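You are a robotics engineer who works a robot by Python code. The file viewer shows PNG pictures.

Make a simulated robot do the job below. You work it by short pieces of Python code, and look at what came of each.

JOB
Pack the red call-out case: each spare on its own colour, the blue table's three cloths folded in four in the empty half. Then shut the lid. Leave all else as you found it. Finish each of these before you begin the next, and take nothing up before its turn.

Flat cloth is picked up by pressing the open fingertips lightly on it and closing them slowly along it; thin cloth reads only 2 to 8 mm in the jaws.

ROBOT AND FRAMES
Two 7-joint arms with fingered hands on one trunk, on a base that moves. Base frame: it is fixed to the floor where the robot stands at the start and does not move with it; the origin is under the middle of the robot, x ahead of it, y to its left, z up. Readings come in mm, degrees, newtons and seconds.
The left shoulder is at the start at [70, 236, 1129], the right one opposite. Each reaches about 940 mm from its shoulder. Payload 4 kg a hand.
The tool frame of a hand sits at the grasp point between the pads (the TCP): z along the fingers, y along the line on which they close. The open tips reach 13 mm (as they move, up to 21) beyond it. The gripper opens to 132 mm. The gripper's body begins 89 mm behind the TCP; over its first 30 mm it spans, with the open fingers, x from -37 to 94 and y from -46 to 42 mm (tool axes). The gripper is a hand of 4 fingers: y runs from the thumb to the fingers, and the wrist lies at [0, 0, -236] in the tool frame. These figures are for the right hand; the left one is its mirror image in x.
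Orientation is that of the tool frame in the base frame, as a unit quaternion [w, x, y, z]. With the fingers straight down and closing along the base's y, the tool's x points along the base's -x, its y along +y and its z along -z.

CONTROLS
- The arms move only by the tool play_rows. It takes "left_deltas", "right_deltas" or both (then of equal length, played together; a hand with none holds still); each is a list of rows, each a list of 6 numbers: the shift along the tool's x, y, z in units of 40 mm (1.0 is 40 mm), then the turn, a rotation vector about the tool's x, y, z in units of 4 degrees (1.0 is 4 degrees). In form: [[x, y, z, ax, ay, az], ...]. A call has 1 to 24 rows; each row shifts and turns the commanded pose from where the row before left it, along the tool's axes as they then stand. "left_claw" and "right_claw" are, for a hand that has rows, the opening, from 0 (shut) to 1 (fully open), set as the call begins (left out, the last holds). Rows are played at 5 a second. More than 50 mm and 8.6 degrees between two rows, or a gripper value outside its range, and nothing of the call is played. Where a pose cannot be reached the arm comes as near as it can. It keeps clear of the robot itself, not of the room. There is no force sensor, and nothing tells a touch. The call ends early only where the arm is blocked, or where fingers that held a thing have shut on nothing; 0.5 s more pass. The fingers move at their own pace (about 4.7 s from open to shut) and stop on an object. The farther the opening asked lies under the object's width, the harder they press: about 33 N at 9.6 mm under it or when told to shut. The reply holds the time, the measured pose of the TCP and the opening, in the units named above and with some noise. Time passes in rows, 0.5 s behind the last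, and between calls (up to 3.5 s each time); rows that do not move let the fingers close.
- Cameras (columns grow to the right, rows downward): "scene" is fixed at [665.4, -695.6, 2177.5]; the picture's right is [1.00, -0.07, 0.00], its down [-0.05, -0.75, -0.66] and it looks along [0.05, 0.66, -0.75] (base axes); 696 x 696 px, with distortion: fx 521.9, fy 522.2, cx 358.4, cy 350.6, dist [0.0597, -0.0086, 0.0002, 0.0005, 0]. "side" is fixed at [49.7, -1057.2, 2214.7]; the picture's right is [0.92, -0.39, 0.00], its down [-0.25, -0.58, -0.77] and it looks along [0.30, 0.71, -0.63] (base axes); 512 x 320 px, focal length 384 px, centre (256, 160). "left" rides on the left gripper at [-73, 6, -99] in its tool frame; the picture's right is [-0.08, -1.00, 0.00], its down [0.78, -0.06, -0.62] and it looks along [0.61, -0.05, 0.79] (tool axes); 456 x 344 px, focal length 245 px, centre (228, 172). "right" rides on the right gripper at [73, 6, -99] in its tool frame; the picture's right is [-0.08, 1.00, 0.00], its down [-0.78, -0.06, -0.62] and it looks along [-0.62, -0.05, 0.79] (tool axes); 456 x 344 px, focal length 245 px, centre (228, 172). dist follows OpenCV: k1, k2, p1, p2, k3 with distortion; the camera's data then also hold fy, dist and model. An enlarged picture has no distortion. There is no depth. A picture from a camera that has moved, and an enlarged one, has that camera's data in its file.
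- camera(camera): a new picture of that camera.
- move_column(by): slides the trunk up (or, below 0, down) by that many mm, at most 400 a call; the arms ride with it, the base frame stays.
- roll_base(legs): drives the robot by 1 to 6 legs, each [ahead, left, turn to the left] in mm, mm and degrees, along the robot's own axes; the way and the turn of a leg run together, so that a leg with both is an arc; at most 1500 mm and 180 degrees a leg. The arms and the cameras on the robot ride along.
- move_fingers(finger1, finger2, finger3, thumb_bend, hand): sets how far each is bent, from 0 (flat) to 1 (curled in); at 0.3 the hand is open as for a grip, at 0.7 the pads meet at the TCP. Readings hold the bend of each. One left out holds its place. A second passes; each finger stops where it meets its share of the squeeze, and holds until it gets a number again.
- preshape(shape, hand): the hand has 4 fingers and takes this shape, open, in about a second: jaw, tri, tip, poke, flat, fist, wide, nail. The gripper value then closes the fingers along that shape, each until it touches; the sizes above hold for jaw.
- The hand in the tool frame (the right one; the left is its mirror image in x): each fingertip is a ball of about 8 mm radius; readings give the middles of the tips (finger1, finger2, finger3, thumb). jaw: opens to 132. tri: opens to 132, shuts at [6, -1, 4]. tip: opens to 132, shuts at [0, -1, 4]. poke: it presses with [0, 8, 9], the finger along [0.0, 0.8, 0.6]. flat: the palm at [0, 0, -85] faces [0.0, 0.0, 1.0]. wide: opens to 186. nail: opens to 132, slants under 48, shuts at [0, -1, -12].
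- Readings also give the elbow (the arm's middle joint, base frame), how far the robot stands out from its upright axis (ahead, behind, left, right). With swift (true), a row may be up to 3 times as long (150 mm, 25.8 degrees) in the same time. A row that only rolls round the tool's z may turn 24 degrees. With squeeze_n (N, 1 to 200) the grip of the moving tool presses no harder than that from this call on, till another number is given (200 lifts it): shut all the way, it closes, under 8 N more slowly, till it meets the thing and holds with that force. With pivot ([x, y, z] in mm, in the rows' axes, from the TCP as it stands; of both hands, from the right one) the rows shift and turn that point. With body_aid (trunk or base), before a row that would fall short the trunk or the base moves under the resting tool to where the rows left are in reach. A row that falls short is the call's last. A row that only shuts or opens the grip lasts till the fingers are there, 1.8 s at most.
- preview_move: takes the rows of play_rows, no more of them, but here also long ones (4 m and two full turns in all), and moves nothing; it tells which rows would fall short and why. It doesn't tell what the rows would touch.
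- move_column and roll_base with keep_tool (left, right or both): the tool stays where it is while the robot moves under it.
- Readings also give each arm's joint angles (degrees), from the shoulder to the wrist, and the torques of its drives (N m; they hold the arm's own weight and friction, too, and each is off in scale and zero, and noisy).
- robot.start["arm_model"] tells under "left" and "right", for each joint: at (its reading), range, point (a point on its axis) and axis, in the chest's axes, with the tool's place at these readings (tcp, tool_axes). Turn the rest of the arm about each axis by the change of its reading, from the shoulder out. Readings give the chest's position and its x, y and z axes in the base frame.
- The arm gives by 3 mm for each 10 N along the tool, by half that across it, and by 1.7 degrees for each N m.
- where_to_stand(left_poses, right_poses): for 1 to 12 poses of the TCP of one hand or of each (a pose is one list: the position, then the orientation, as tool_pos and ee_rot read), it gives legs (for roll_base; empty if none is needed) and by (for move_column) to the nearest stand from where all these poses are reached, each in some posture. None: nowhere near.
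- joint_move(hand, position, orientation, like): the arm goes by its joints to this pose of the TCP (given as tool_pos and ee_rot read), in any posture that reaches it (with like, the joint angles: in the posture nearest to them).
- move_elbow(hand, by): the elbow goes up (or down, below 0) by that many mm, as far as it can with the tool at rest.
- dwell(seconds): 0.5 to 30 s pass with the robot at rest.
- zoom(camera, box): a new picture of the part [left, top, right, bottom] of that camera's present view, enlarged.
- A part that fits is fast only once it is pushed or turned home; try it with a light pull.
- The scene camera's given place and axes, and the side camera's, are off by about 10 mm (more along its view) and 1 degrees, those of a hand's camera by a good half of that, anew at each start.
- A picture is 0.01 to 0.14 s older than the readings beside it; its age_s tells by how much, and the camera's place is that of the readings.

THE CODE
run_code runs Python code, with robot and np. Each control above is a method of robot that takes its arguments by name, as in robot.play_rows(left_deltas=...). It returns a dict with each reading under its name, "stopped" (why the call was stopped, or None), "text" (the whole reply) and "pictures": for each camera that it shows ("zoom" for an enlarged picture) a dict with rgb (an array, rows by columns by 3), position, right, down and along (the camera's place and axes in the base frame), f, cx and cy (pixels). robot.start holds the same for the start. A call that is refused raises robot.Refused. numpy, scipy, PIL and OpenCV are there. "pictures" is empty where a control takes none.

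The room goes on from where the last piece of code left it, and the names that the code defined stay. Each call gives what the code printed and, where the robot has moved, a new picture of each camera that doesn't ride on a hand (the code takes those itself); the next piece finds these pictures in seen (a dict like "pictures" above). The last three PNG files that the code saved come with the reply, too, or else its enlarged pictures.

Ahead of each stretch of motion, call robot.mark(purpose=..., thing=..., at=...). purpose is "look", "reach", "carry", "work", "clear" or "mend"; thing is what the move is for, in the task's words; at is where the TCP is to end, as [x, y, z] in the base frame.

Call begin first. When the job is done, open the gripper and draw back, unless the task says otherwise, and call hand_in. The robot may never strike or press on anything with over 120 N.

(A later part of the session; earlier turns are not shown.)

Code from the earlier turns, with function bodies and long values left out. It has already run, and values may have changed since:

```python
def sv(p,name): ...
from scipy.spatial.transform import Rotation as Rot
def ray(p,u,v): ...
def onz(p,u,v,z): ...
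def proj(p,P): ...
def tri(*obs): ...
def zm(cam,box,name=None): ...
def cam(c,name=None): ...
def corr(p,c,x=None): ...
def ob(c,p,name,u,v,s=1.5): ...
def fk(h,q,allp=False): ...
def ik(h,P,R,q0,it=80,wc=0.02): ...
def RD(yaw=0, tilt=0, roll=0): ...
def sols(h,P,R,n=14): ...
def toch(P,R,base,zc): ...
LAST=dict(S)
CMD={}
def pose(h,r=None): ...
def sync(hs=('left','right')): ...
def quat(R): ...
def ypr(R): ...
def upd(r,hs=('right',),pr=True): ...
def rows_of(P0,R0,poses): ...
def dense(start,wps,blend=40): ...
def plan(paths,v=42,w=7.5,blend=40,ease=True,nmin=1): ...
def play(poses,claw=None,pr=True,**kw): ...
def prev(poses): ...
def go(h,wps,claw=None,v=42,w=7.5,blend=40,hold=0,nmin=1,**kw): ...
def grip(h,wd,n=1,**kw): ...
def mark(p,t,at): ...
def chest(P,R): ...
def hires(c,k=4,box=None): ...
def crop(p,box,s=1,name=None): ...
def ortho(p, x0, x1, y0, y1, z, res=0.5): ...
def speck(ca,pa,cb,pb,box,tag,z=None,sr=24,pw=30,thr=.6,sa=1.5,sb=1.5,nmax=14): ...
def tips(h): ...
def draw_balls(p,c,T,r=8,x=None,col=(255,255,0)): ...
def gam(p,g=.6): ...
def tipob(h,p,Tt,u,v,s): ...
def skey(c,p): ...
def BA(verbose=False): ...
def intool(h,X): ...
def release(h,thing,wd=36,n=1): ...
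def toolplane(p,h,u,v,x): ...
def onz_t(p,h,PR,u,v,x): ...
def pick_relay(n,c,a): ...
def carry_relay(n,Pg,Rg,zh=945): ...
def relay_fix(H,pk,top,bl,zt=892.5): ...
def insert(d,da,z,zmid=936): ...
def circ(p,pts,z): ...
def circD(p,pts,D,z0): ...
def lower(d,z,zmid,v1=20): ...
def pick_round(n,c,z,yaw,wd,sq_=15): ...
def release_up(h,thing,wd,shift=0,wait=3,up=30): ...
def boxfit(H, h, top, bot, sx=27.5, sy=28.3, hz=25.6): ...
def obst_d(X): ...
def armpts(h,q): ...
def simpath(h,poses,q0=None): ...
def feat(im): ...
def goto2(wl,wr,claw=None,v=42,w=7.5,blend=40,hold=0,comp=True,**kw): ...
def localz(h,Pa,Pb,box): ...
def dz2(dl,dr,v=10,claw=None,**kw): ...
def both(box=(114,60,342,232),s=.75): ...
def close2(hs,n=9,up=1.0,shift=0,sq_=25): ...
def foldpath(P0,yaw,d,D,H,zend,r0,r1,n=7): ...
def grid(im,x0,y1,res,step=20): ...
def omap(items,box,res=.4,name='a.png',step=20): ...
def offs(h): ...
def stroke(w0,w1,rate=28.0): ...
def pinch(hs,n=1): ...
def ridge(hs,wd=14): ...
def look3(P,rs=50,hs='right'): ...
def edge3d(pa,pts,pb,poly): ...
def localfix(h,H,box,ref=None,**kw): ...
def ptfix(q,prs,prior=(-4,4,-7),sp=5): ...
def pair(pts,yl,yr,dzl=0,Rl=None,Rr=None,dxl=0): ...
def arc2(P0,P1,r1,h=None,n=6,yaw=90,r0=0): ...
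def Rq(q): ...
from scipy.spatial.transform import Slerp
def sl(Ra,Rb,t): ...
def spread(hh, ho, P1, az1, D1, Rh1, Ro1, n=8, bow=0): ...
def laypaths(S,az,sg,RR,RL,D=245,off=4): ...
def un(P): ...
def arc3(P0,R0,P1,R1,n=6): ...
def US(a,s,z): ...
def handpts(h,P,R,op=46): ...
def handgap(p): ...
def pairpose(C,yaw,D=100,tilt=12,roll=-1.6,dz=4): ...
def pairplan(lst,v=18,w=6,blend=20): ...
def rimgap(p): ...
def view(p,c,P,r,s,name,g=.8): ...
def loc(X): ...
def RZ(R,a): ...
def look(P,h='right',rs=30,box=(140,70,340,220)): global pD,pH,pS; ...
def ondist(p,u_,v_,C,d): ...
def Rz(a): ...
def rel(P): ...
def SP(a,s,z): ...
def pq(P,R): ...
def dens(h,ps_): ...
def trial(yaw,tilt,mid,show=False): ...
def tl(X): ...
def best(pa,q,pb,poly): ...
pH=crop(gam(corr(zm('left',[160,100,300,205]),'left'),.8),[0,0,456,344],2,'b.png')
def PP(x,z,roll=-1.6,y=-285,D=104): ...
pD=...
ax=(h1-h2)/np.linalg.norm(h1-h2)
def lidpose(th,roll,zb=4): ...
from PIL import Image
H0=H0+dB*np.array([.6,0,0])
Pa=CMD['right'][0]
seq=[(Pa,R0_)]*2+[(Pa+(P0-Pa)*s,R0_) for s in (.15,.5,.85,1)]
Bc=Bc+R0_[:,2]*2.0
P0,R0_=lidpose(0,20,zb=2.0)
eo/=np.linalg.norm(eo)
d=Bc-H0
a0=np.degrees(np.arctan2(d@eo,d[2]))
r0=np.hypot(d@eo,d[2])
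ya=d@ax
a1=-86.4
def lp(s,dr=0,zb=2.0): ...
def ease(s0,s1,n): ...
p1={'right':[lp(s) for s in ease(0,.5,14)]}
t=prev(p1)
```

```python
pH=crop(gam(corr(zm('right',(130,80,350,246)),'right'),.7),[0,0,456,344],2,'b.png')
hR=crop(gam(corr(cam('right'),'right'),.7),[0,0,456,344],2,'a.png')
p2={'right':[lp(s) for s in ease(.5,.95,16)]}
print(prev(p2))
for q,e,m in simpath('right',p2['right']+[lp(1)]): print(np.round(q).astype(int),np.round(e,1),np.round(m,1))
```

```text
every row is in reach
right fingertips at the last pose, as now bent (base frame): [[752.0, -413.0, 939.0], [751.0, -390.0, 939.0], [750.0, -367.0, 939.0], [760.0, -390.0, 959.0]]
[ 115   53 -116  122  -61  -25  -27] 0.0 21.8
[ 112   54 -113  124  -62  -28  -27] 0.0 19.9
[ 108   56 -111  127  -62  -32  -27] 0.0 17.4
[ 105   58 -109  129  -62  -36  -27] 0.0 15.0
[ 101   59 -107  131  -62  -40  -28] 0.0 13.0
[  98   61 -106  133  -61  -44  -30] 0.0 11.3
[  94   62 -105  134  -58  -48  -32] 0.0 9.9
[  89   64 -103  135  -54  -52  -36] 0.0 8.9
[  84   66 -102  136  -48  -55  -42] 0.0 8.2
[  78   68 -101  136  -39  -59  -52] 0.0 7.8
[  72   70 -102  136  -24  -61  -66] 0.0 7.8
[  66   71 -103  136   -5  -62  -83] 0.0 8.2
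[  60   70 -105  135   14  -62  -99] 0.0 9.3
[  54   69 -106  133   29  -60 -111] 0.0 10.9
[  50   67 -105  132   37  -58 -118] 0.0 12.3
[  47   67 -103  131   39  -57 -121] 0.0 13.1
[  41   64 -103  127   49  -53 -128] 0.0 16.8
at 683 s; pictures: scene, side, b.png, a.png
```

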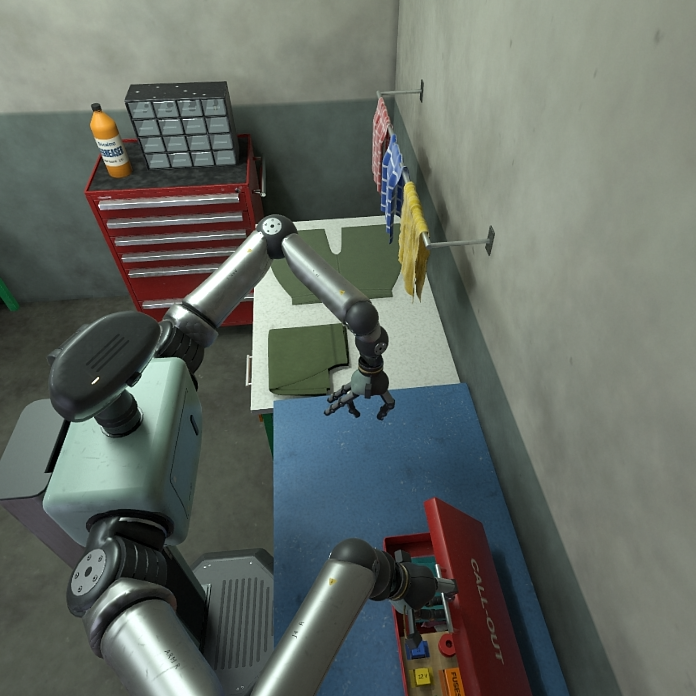

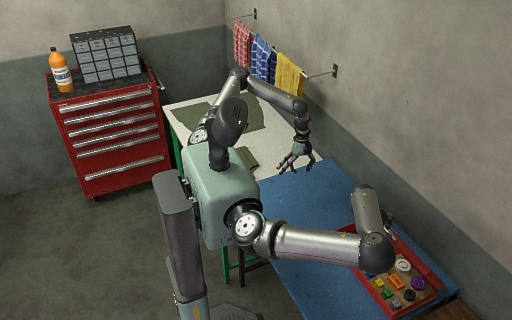

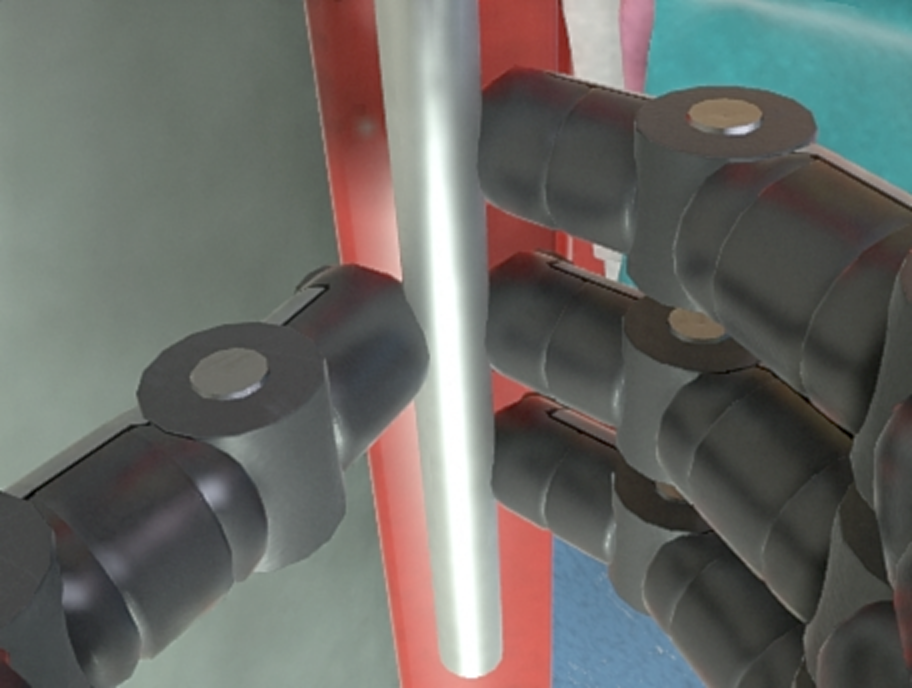

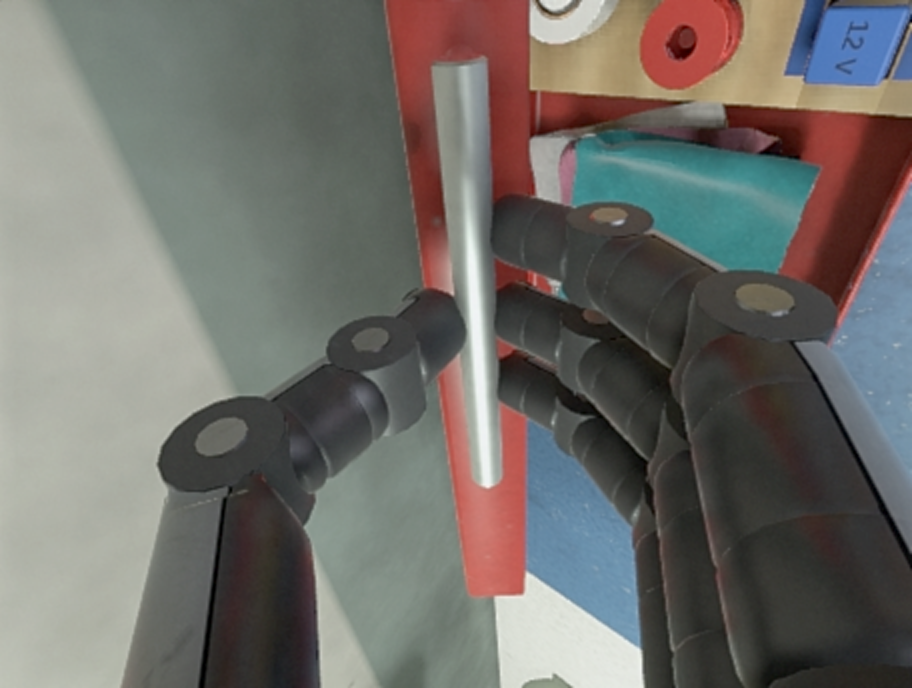

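```python
ss=np.r_[.5+np.cumsum([.012,.026,.034,.034,.034,.032,.03,.028,.026,.024,.022,.02,.02,.02,.02,.02,.018,.016,.01,.004])]
print(ss[-1])
p2={'right':[lp(s,dr=-1*min(1,(s-.5)/.2)) for s in ss]}
t=prev(p2);print(t)
if t.startswith('every'):
    mark('work','lid of the red call-out case',lp(1)[0])
    r=play(p2)
    print(LAST['right_fingertips'],LAST['right_joint torques'],LAST['right_elbow'])
    P,R=pose('right');print('off',P-CMD['right'][0])
    hR=crop(gam(corr(cam('right'),'right'),.7),[0,0,456,344],2,'a.png')
    pH=crop(gam(corr(zm('right',(130,80,350,246)),'right'),.7),[0,0,456,344],2,'b.png')
    pD=crop(gam(corr(zm('side',[320,214,480,314]),'side'),.7),[0,0,512,320],2,'c.png')
```

```text
0.9500000000000002
every row is in reach
right fingertips at the last pose, as now bent (base frame): [[753.0, -413.0, 939.0], [752.0, -390.0, 939.0], [751.0, -367.0, 938.0], [761.0, -389.0, 959.0]]
right [ 753.9 -390.9  950.4] ypr [92.  -0.3 54.2] w 5.3 q [63, 64, -123, 131, 45, -59, -118] t 686.8
[[23.7, 8.0, 4.1], [0.1, 8.7, 4.3], [-23.1, 6.7, 4.4], [0.1, -12.0, 3.9]] [9.58, 5.75, 5.96, 5.29, 1.22, -0.3, 0.02] [471.9, -686.9, 1248.8]
off [ 0.2 -1.  -0.5]
at 687 s; pictures: scene, side, a.png, b.png, c.png
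```

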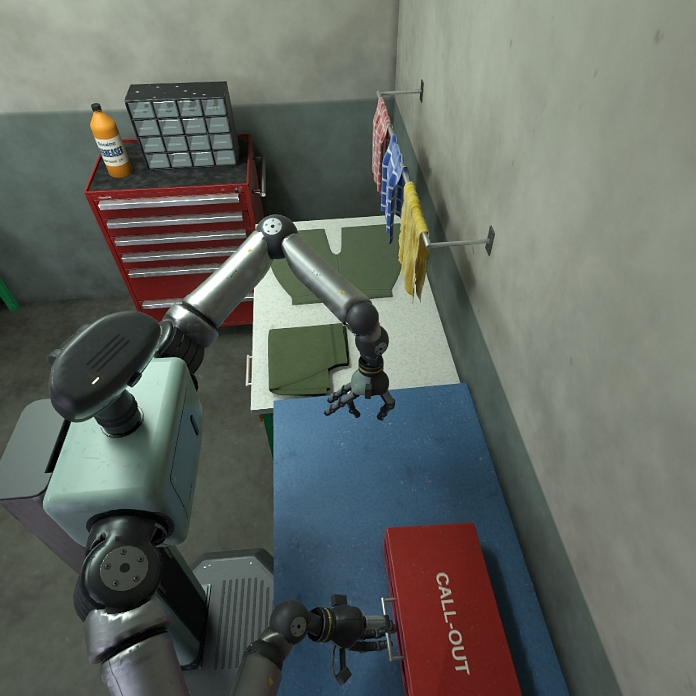

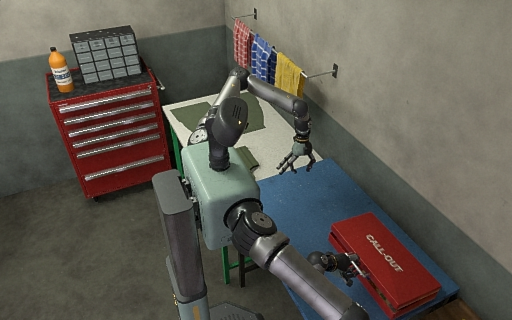

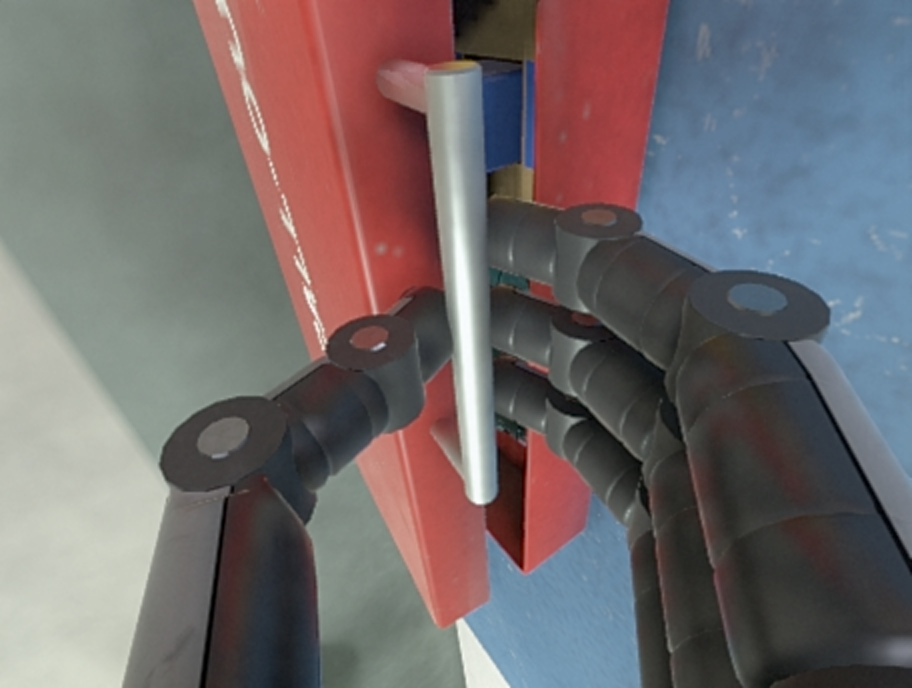

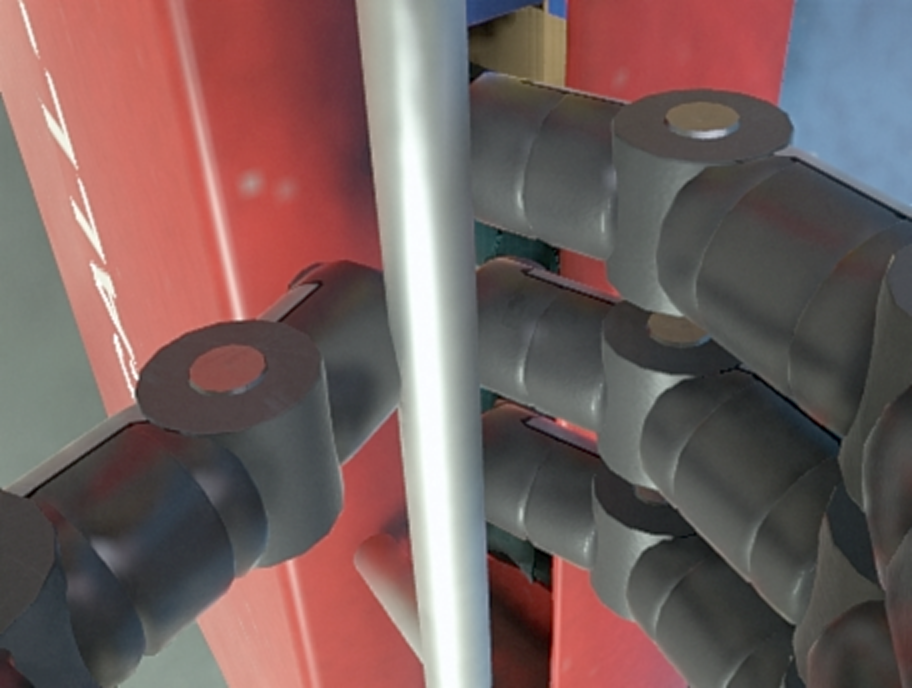

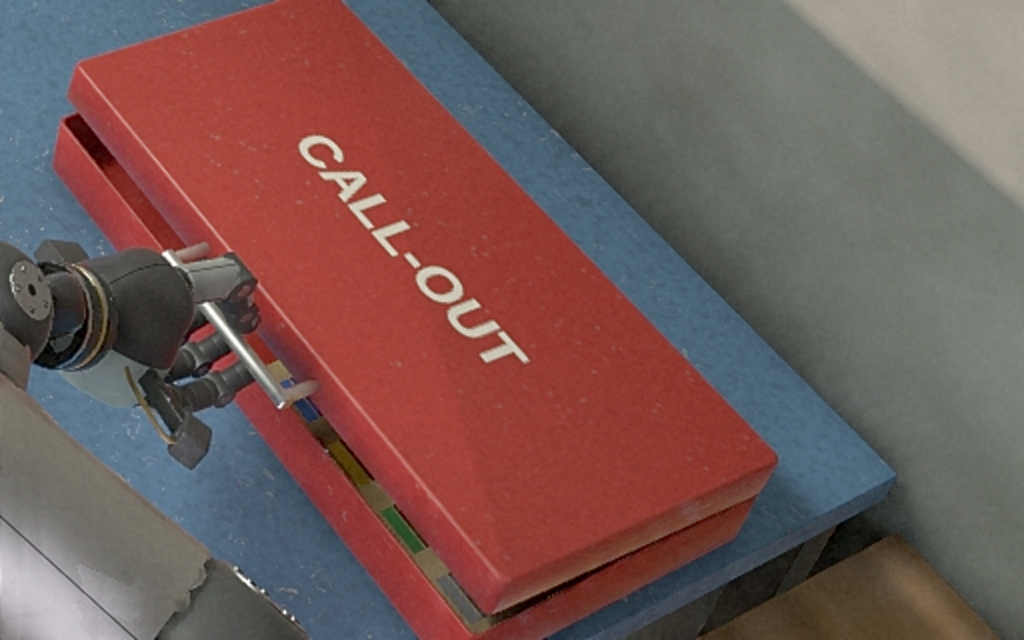

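```python
print('lid corner',tri((hR,489,598),(pD,68,97)))
print('case corner',tri((hR,527,571),(pD,61,121)))
print('lid top corner',tri((hR,443,627),(pD,77,66)))
print('bar near end',tri((hR,454,68),(pD,284,404)))
P,R=pose('right')
X=tri((hR,454,68),(pD,284,404))[0];print(R.T@(X-P))
```

```text
lid corner (array([ 771.3, -183. ,  937.1]), [1.4, 1.4])
case corner (array([ 771. , -180.7,  909.7]), [1.6, 1.6])
lid top corner (array([ 774.7, -181.9,  965.8]), [1.5, 1.5])
bar near end (array([ 756.1, -446.2,  951. ]), [1.0, 1.0])
[55.4 -0.4  0.1]
at 687 s; pictures: none, as the robot has not moved
```

```python
Pa,Ra=CMD['right'];Pe=np.array([748.3,-390.1,919.0]);Re=RD(92,0,55)
sl_=Slerp([0,1],Rot.from_matrix([Ra,Re]))
seq=[]
for s in (.1,.27,.46,.63,.77,.87,.94,1):
    Pq=Pa+(Pe-Pa)*s;Pq[0]-=0.5*4*s*(1-s);seq.append((Pq,sl_(s).as_matrix()))
t=prev({'right':seq});print(t)
if t.startswith('every'):
    mark('work','lid of the red call-out case',Pe)
    r=play({'right':seq})
    print(LAST['right_fingertips'],LAST['right_joint torques'],LAST['right_elbow'])
    P,R=pose('right');print('off',P-CMD['right'][0])
    hR=crop(gam(corr(cam('right'),'right'),.7),[0,0,456,344],2,'a.png')
    pH=crop(gam(corr(zm('right',(150,200,330,336)),'right'),.7),[0,0,456,344],2,'b.png')
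    pD=crop(gam(corr(zm('side',[315,220,475,320]),'side'),.7),[0,0,512,320],2,'c.png')
```

```text
every row is in reach
right fingertips at the last pose, as now bent (base frame): [[748.0, -413.0, 910.0], [747.0, -390.0, 910.0], [747.0, -367.0, 911.0], [757.0, -390.0, 927.0]]
right [ 751.2 -391.3  920.9] ypr [91.8 -0.2 54.9] w 4.6 q [56, 61, -121, 126, 52, -56, -123] t 688.9
  off by right [ 2.9 -1.2  1.9]
[[22.7, 6.1, 4.9], [-0.5, 6.0, 3.2], [-22.5, 5.0, 4.6], [0.1, -12.0, 3.9]] [4.56, 7.23, 1.58, 5.64, 0.0, -0.76, -0.01] [471.9, -678.0, 1224.1]
off [ 2.9 -1.2  1.9]
at 689 s; pictures: scene, side, a.png, b.png, c.png
```

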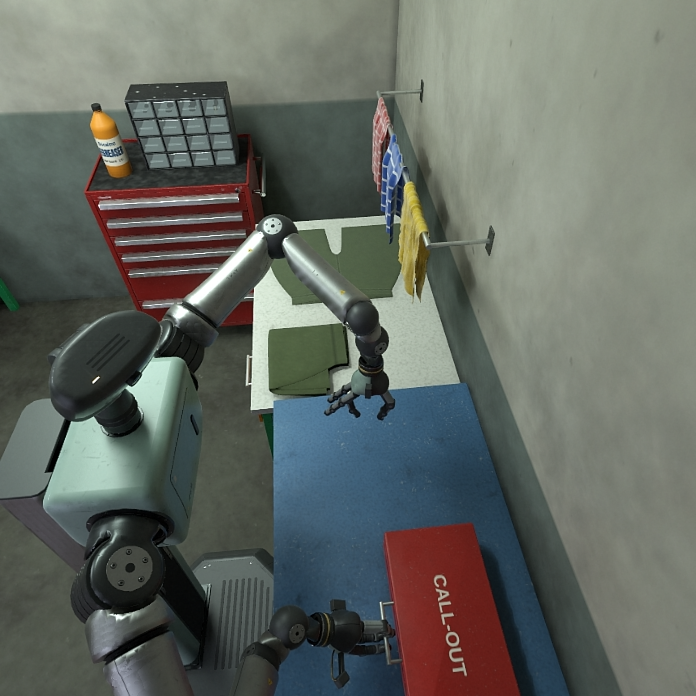

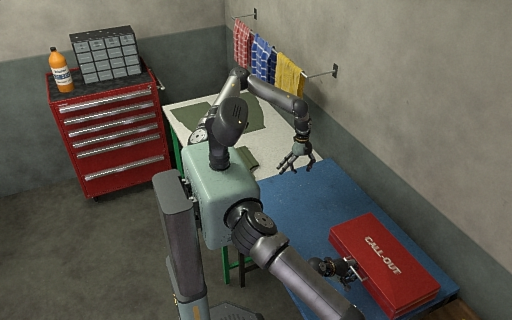

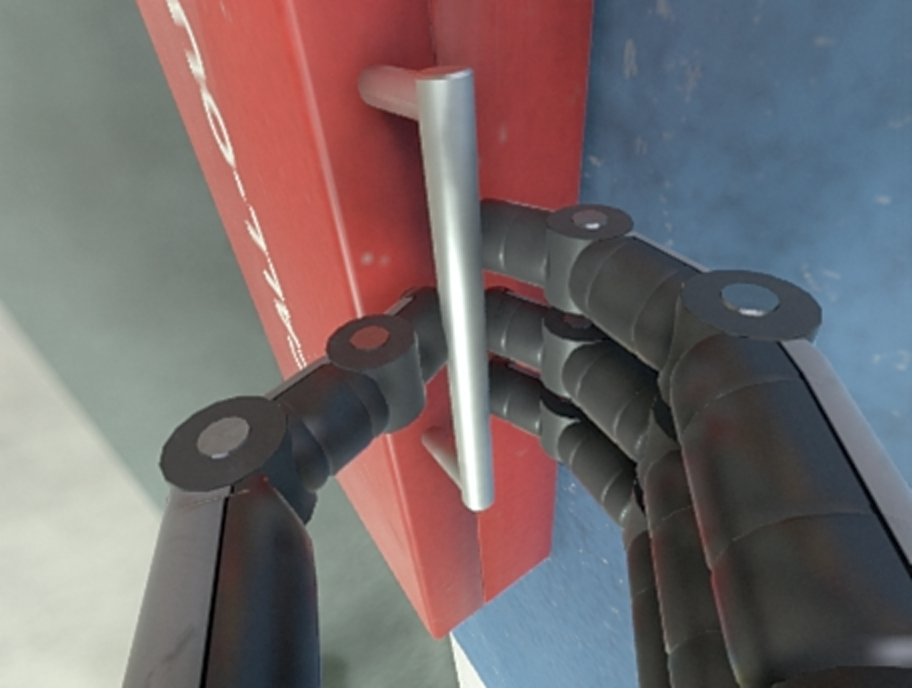

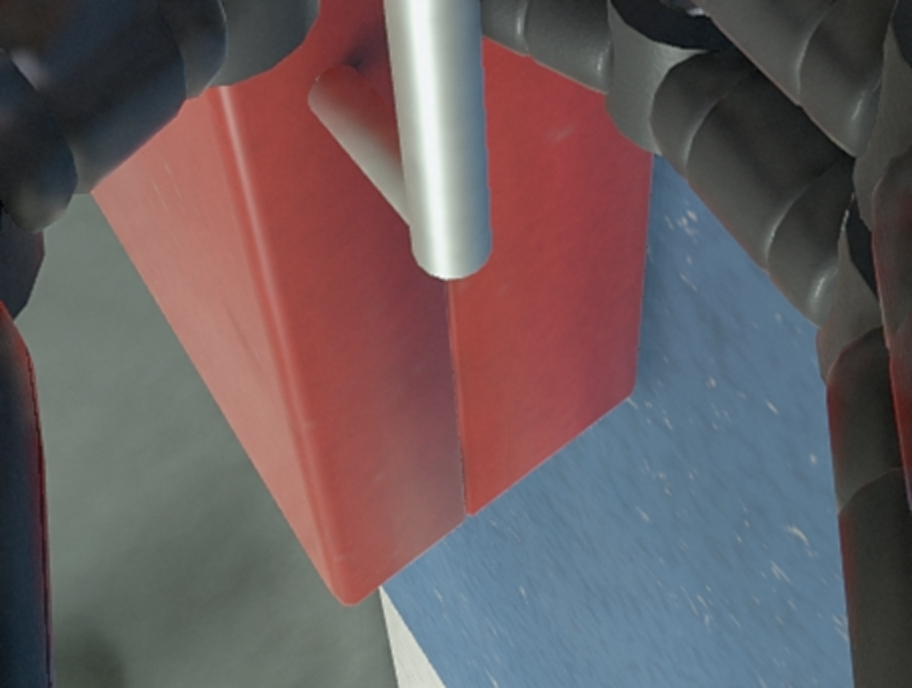

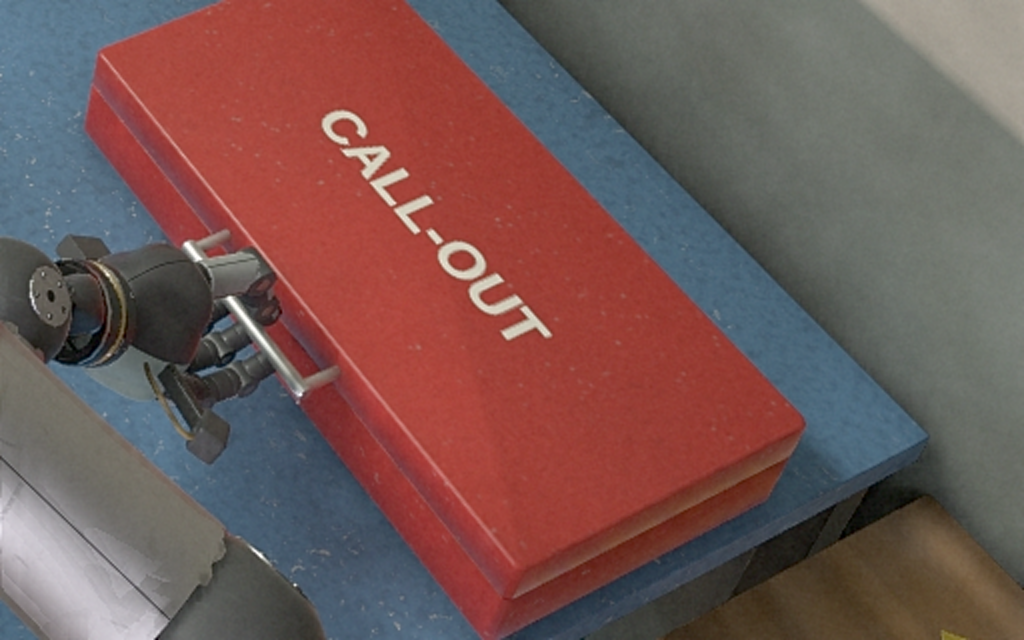

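```python
Pa,Ra=CMD['right']
def tl(y,z): return (Pa+Ra@np.array([0,y,z]),Ra)
seq=[tl(0,0),tl(-.5,0),tl(-1.5,0),tl(-2.5,-.5),tl(-3,-2),tl(-3.5,-7),tl(-3.5,-16),tl(-3.5,-28),tl(-3.5,-40)]
t=prev({'right':seq});print(t)
Pf=np.array([690.,-420,1040])
if t.startswith('every'):
    mark('clear','lid of the red call-out case',Pf)
    r=play({'right':seq},{'right':32})
    print(LAST['right_fingertips'],LAST['right_joint torques'],LAST['right_elbow'])
    hR=crop(gam(corr(cam('right'),'right'),.7),[0,0,456,344],2,'a.png')
    pD=crop(gam(corr(zm('side',[315,220,475,320]),'side'),.7),[0,0,512,320],2,'c.png')
    for Pf,rl in (((690,-430,1010),45),((680,-450,1000),50),((670,-480,1000),50)):
        pf=plan({'right':[(Pf,RD(92,0,rl))],'left':[((720,100,1085),RD(75,-10))]},v=12)
        print(len(pf['right']),prev(pf));print([(np.round(q).astype(int).tolist(),round(float(e),1),round(float(m),1)) for q,e,m in simpath('right',pf['right'])[-1:]])
```

```text
every row is in reach
right fingertips at the last pose, as now bent (base frame): [[718.0, -414.0, 938.0], [717.0, -391.0, 938.0], [717.0, -368.0, 938.0], [727.0, -391.0, 953.0]]
right [ 717.8 -390.3  944.4] ypr [91.9  0.2 55.2] w 32.6 q [52, 62, -122, 133, 65, -55, -136] t 692.9
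[[23.2, 24.1, 5.1], [-0.2, 23.0, 5.0], [-23.2, 24.7, 4.9], [0.5, -26.2, 2.9]] [9.55, 5.81, 5.5, 5.38, 0.85, 0.58, 0.03] [459.0, -682.1, 1218.1]
8 right hand would fall short: row 6, 7, 8 (row 6: joint 4 at its end (1 is at the shoulder); short by 7.0 mm and 1.0 degrees; the last pose is in reach with the trunk moved by 50.0 mm; with body_aid the robot looks for a place from which the rows are in reach)
left fingertips at the last pose, as now bent (base frame): [[627.0, 150.0, 1093.0], [691.0, 106.0, 1080.0], [615.0, 106.0, 1101.0], [748.0, 91.0, 1081.0]]
right fingertips at the last pose, as now bent (base frame): [[677.0, -453.0, 989.0], [677.0, -430.0, 990.0], [675.0, -407.0, 989.0], [710.0, -429.0, 1026.0]]
[([53, 86, -87, 144, -21, -57, -73], 23.5, 0.0)]
9 right hand would fall short: row 8, 9 (row 8: joint 4 at its end (1 is at the shoulder); short by 12.0 mm and 1.0 degrees; the last pose is in reach with the trunk moved by 50.0 mm; with body_aid the robot looks for a place from which the rows are in reach)
left fingertips at the last pose, as now bent (base frame): [[627.0, 150.0, 1093.0], [691.0, 106.0, 1080.0], [615.0, 106.0, 1101.0], [748.0, 91.0, 1081.0]]
right fingertips at the last pose, as now bent (base frame): [[669.0, -473.0, 978.0], [669.0, -450.0, 979.0], [667.0, -427.0, 978.0], [698.0, -449.0, 1018.0]]
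[([36, 89, -91, 144, 25, -52, -112], 14.2, 0.0)]
11 right hand would fall short: row 10 (row 10: joint 4 at its end (1 is at the shoulder); short by 12.0 mm and 1.0 degrees; the last pose is in reach with the trunk moved by 50.0 mm; with body_aid the robot looks for a place from which the rows are in reach)
left fingertips at the last pose, as now bent (base frame): [[627.0, 150.0, 1093.0], [691.0, 106.0, 1080.0], [615.0, 106.0, 1101.0], [748.0, 91.0, 1081.0]]
right fingertips at the last pose, as now bent (base frame): [[659.0, -503.0, 978.0], [659.0, -480.0, 979.0], [657.0, -457.0, 978.0], [689.0, -479.0, 1018.0]]
[([32, 95, -88, 144, 24, -45, -109], 8.1, 0.0)]
at 693 s; pictures: scene, side, a.png, c.png
```

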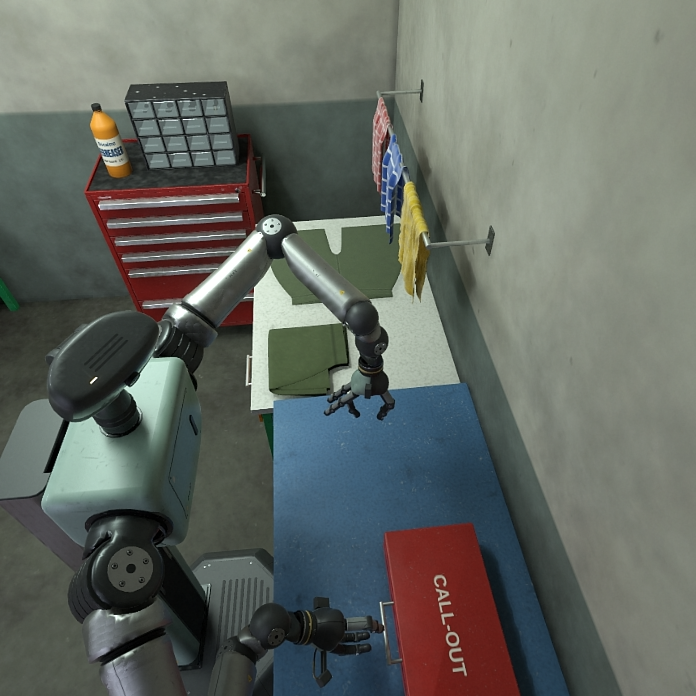

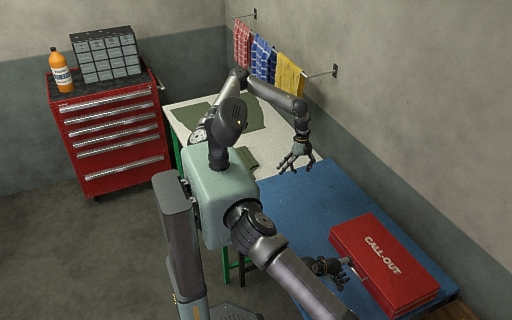

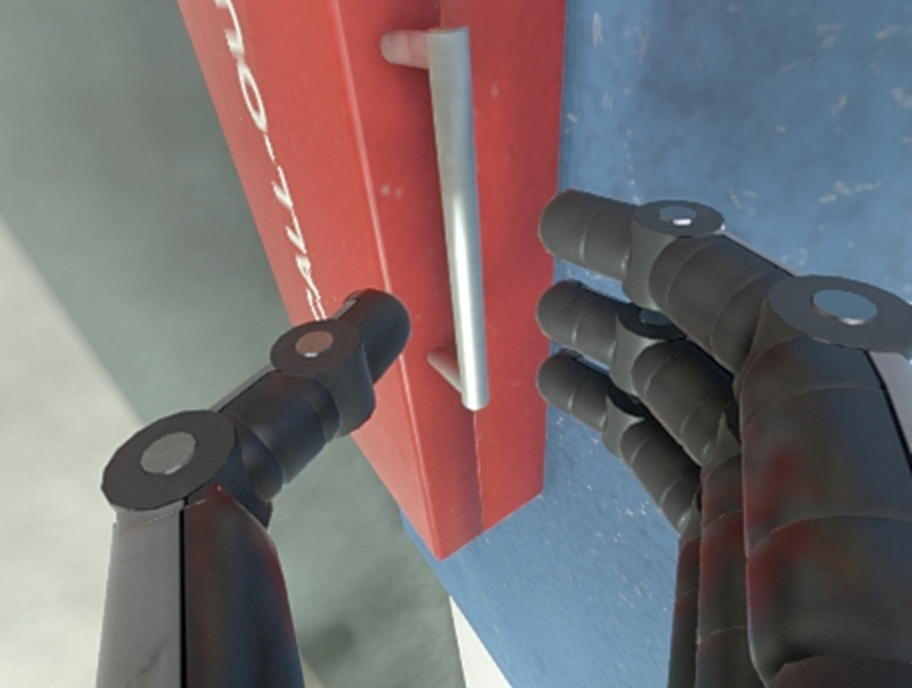

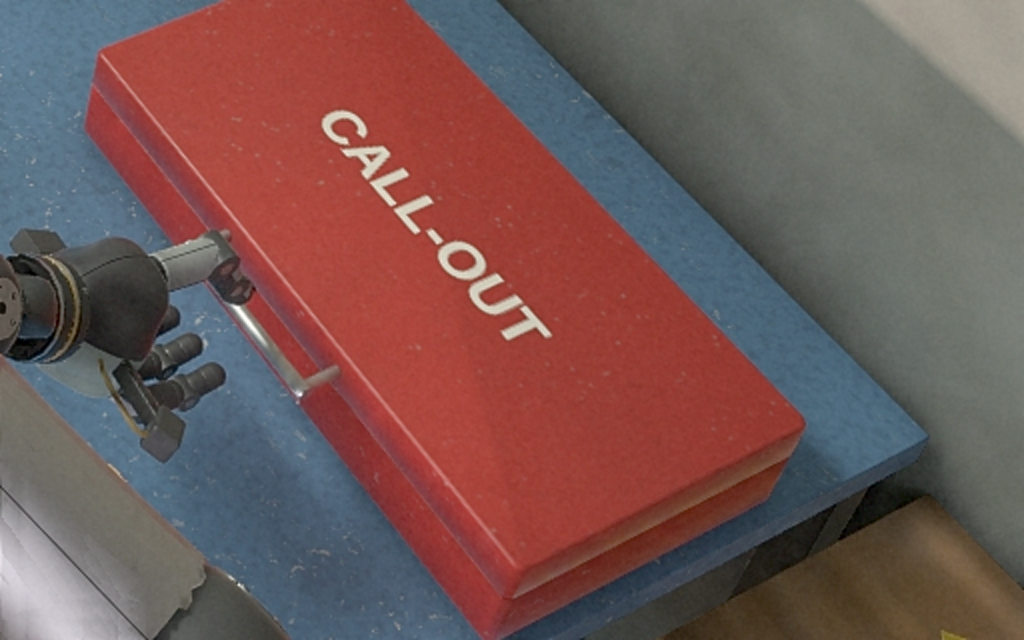

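```python
sync(('left',))
Pa,Ra=CMD['right'];Pl,Rl=CMD['left']
pf={'right':[(Pa+np.array([0,-2,6.])*k,Ra) for k in (1,2,3)],'left':[(Pl+np.array([-3,2,3.])*k,Rl) for k in (1,2,3)]}
t=prev(pf);print(t)
mark('clear','red call-out case',Pa+[0,-6,118])
if t.startswith('every'):
    play(pf,{'right':120,'left':120})
    r=robot.move_column(by=100);upd(r,('left','right'));sync()
    print(r['text'][:1400])
    pS=corr(zm('scene',[360,496,560,696]),'scene');sv(gam(pS,.8),'a.png')
    hR=crop(gam(corr(cam('right'),'right'),.7),[0,0,456,344],2,'b.png')
    pD=crop(gam(corr(zm('side',[305,208,481,318]),'side'),.7),[0,0,512,320],2,'c.png')
```

```text
every row is in reach
left fingertips at the last pose, as now bent (base frame): [[656.0, 121.0, 1102.0], [722.0, 81.0, 1089.0], [646.0, 77.0, 1110.0], [779.0, 69.0, 1090.0]]
right fingertips at the last pose, as now bent (base frame): [[709.0, -420.0, 940.0], [708.0, -397.0, 941.0], [707.0, -374.0, 940.0], [735.0, -396.0, 982.0]]
right [ 716.9 -396.8  963.1] ypr [91.9  0.2 55.2] w 83.6 q [54, 66, -121, 136, 63, -56, -136] t 694.0
left [ 750.3   75.4 1094.2] ypr [78.1 -9.8  0.3] w 91.3 q [123, 47, -124, 111, -66, 23, -39] t 694.0
left [ 751.1   75.6 1193.2] ypr [78.1 -9.9  0.2] w 118.1 q [123, 47, -124, 111, -66, 23, -39] t 695.8
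right [ 717.7 -396.4 1061.8] ypr [91.9  0.2 55.2] w 120.8 q [55, 65, -123, 136, 63, -56, -135] t 695.8
time: 695.8
left_tool_pos: [751.1, 75.6, 1193.2]
left_ee_rot: [-0.066, -0.628, 0.774, -0.056]
left_width: 118.1
left_shape: tip
left_bend: [0.01, 0.34, 0.01, 0.35]
left_fingertips: [[-23.5, 101.9, -11.9], [0.1, 67.9, 5.1], [22.5, 102.4, -12.6], [0.6, -70.9, 2.8]]
left_joint angles: [122.8, 46.9, -124.1, 111.1, -65.5, 23.2, -39.0]
left_joint torques: [16.07, -3.6, 6.87, -2.62, 0.18, 0.33, -0.1]
left_elbow: [549.0, 320.9, 1567.9]
right_tool_pos: [717.7, -396.4, 1061.8]
right_ee_rot: [-0.334, 0.637, -0.617, 0.321]
right_width: 120.8
right_shape: jaw
right_bend: [0.34, 0.34, 0.34, 0.33]
right_fingertips: [[23.7, 68.1, 5.9], [-0.3, 67.3, 5.2], [-22.8, 67.6, 5.3], [0.1, -70.1, 4.3]]
right_joint angles: [55.1, 65.3, -122.7, 136.1, 63.0, -55.9, -135.3]
right_joint torques: [9.54, 6.27, 5.66, 5.2, 0.94, 0.55, 0.01]
right_elbow: [452.0, -690.9, 1333.1]
trunk travel left (down, up): [-922.0, 18.0]
robot x, y, heading: [253.6, -151.7, 0.2]
stands out: [580.0, 290.0, 550.0, 620.0]
chest position: [258.0, -150.5, 1443.5]
chest axes: [[1.0, -0.0007, -0.0031], [0.0007, 1.0, 0.0001], [0.0031, -0.0001, 1.0]]
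at 696 s; pictures: scene, side, a.png, b.png, c.png
```

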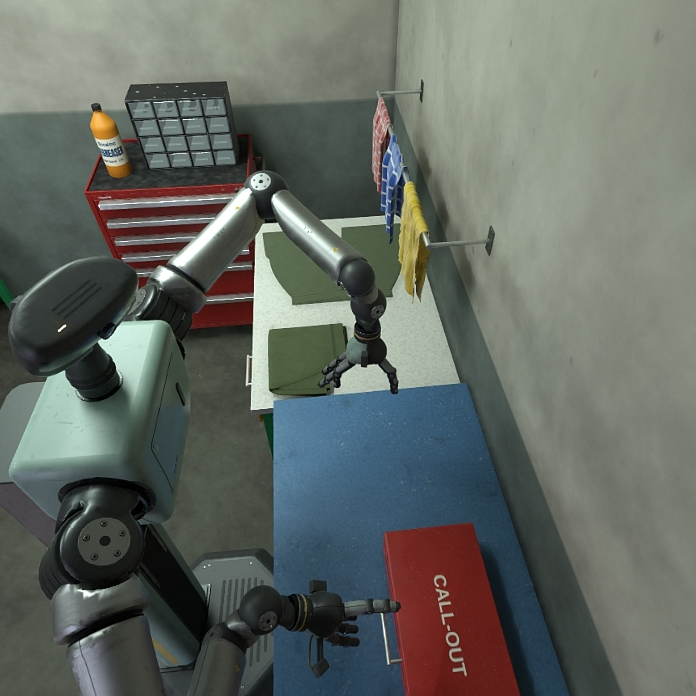

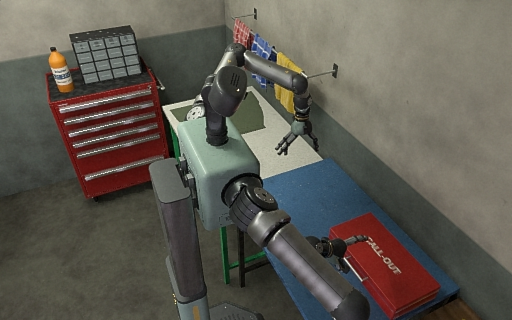

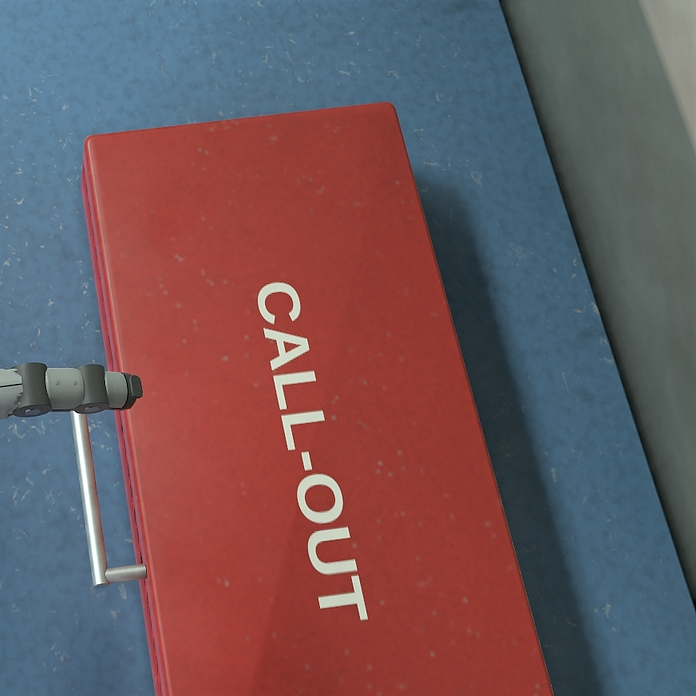

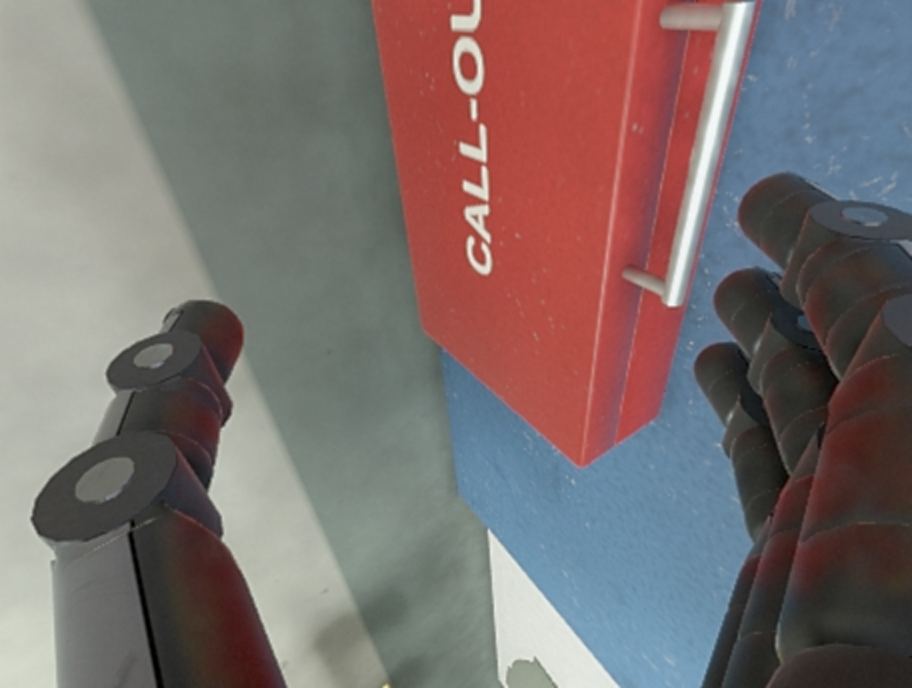

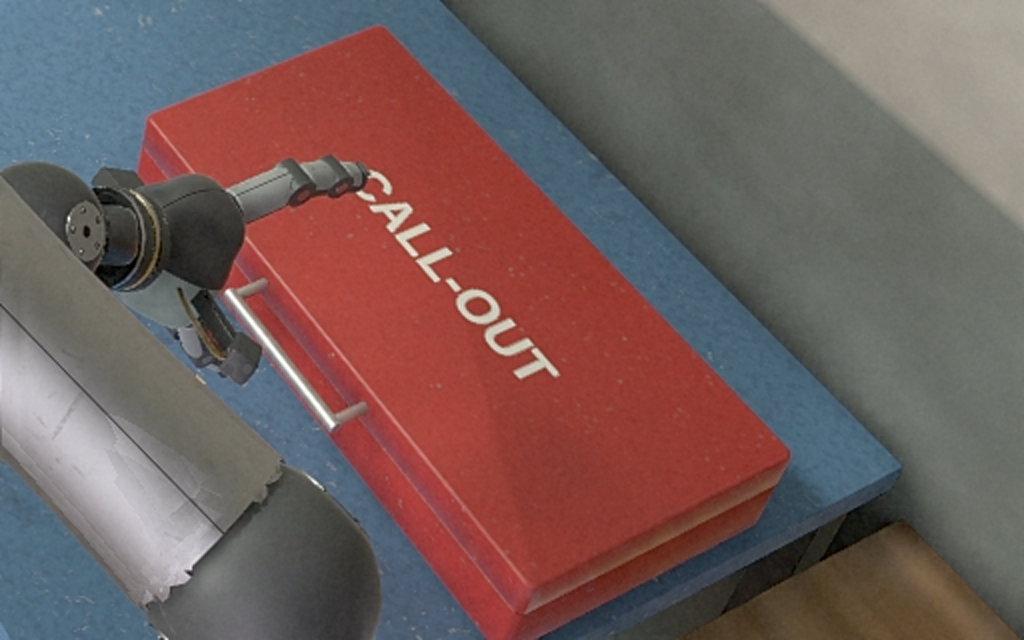

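```python
a=robot.start['pictures']['scene']['rgb'];b=cam('scene')['rgb']
Image.fromarray(np.hstack([a,b])).save('a.png')
a=robot.start['pictures']['side']['rgb'];b=cam('side')['rgb']
Image.fromarray(np.hstack([a,b])).resize((1536,480)).save('b.png')
q=corr(cam('left'),'left');u,v=proj(q,[885,-175,905]);print(u,v)
u=np.clip(u,90,366);v=np.clip(v,68,276)
crop(gam(zm('left',(u-90,v-68,u+90,v+68)),.7),[0,0,456,344],2,'c.png');None
```

```text
313.3359354919771 145.34663519583904
at 696 s; pictures: a.png, b.png, c.png
```

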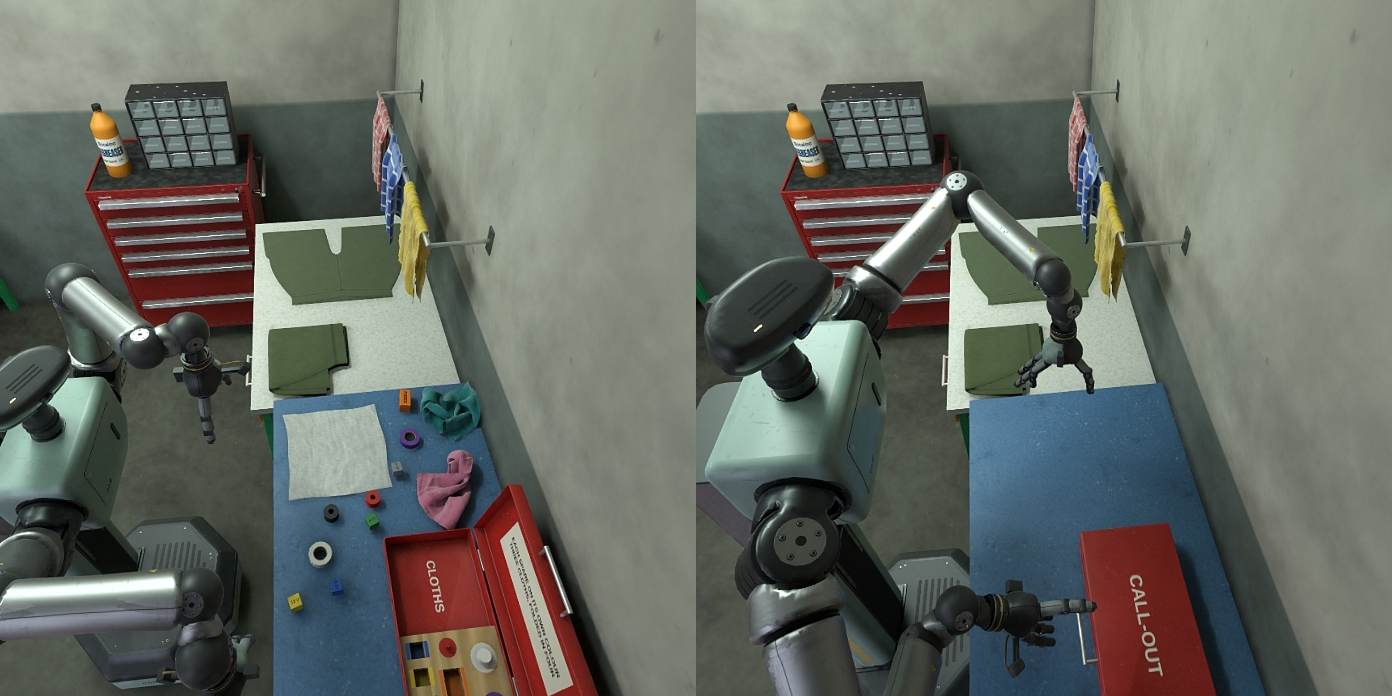

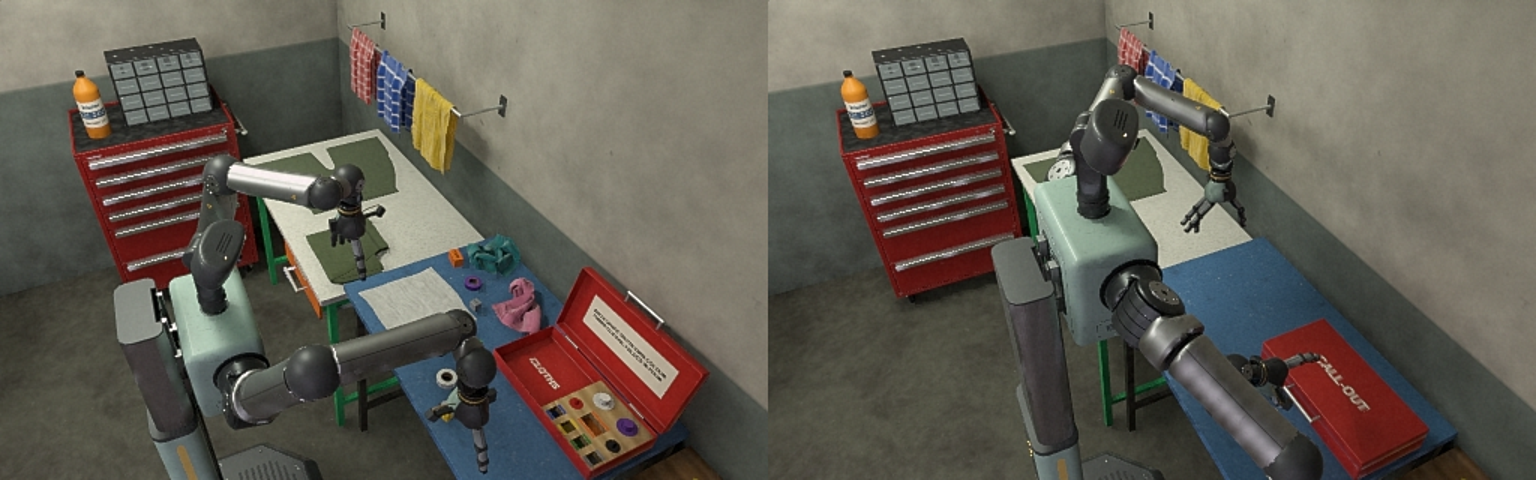

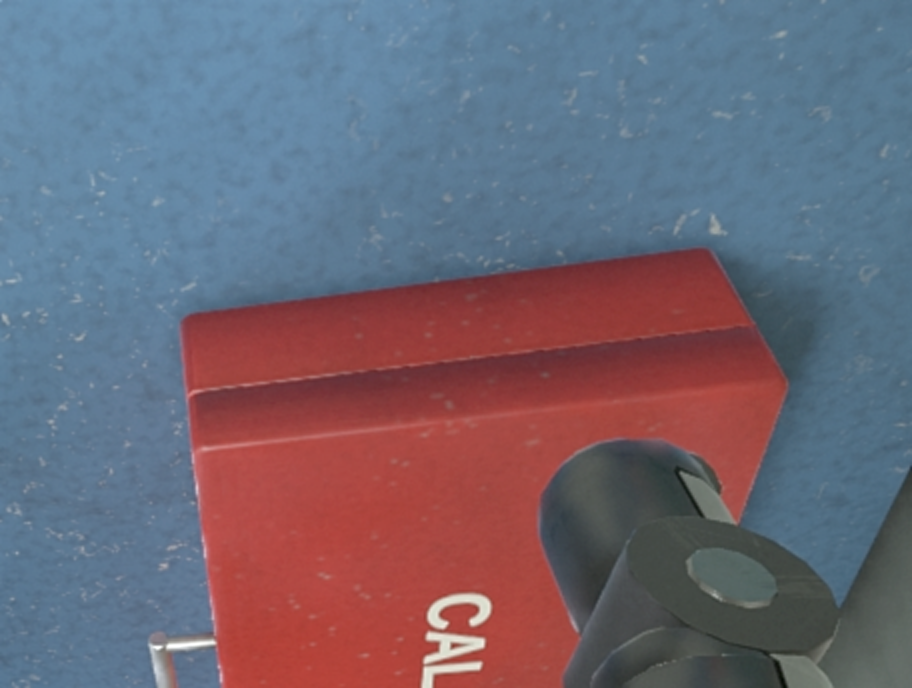

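Request:
hand_in()

```text
Handed in.
```

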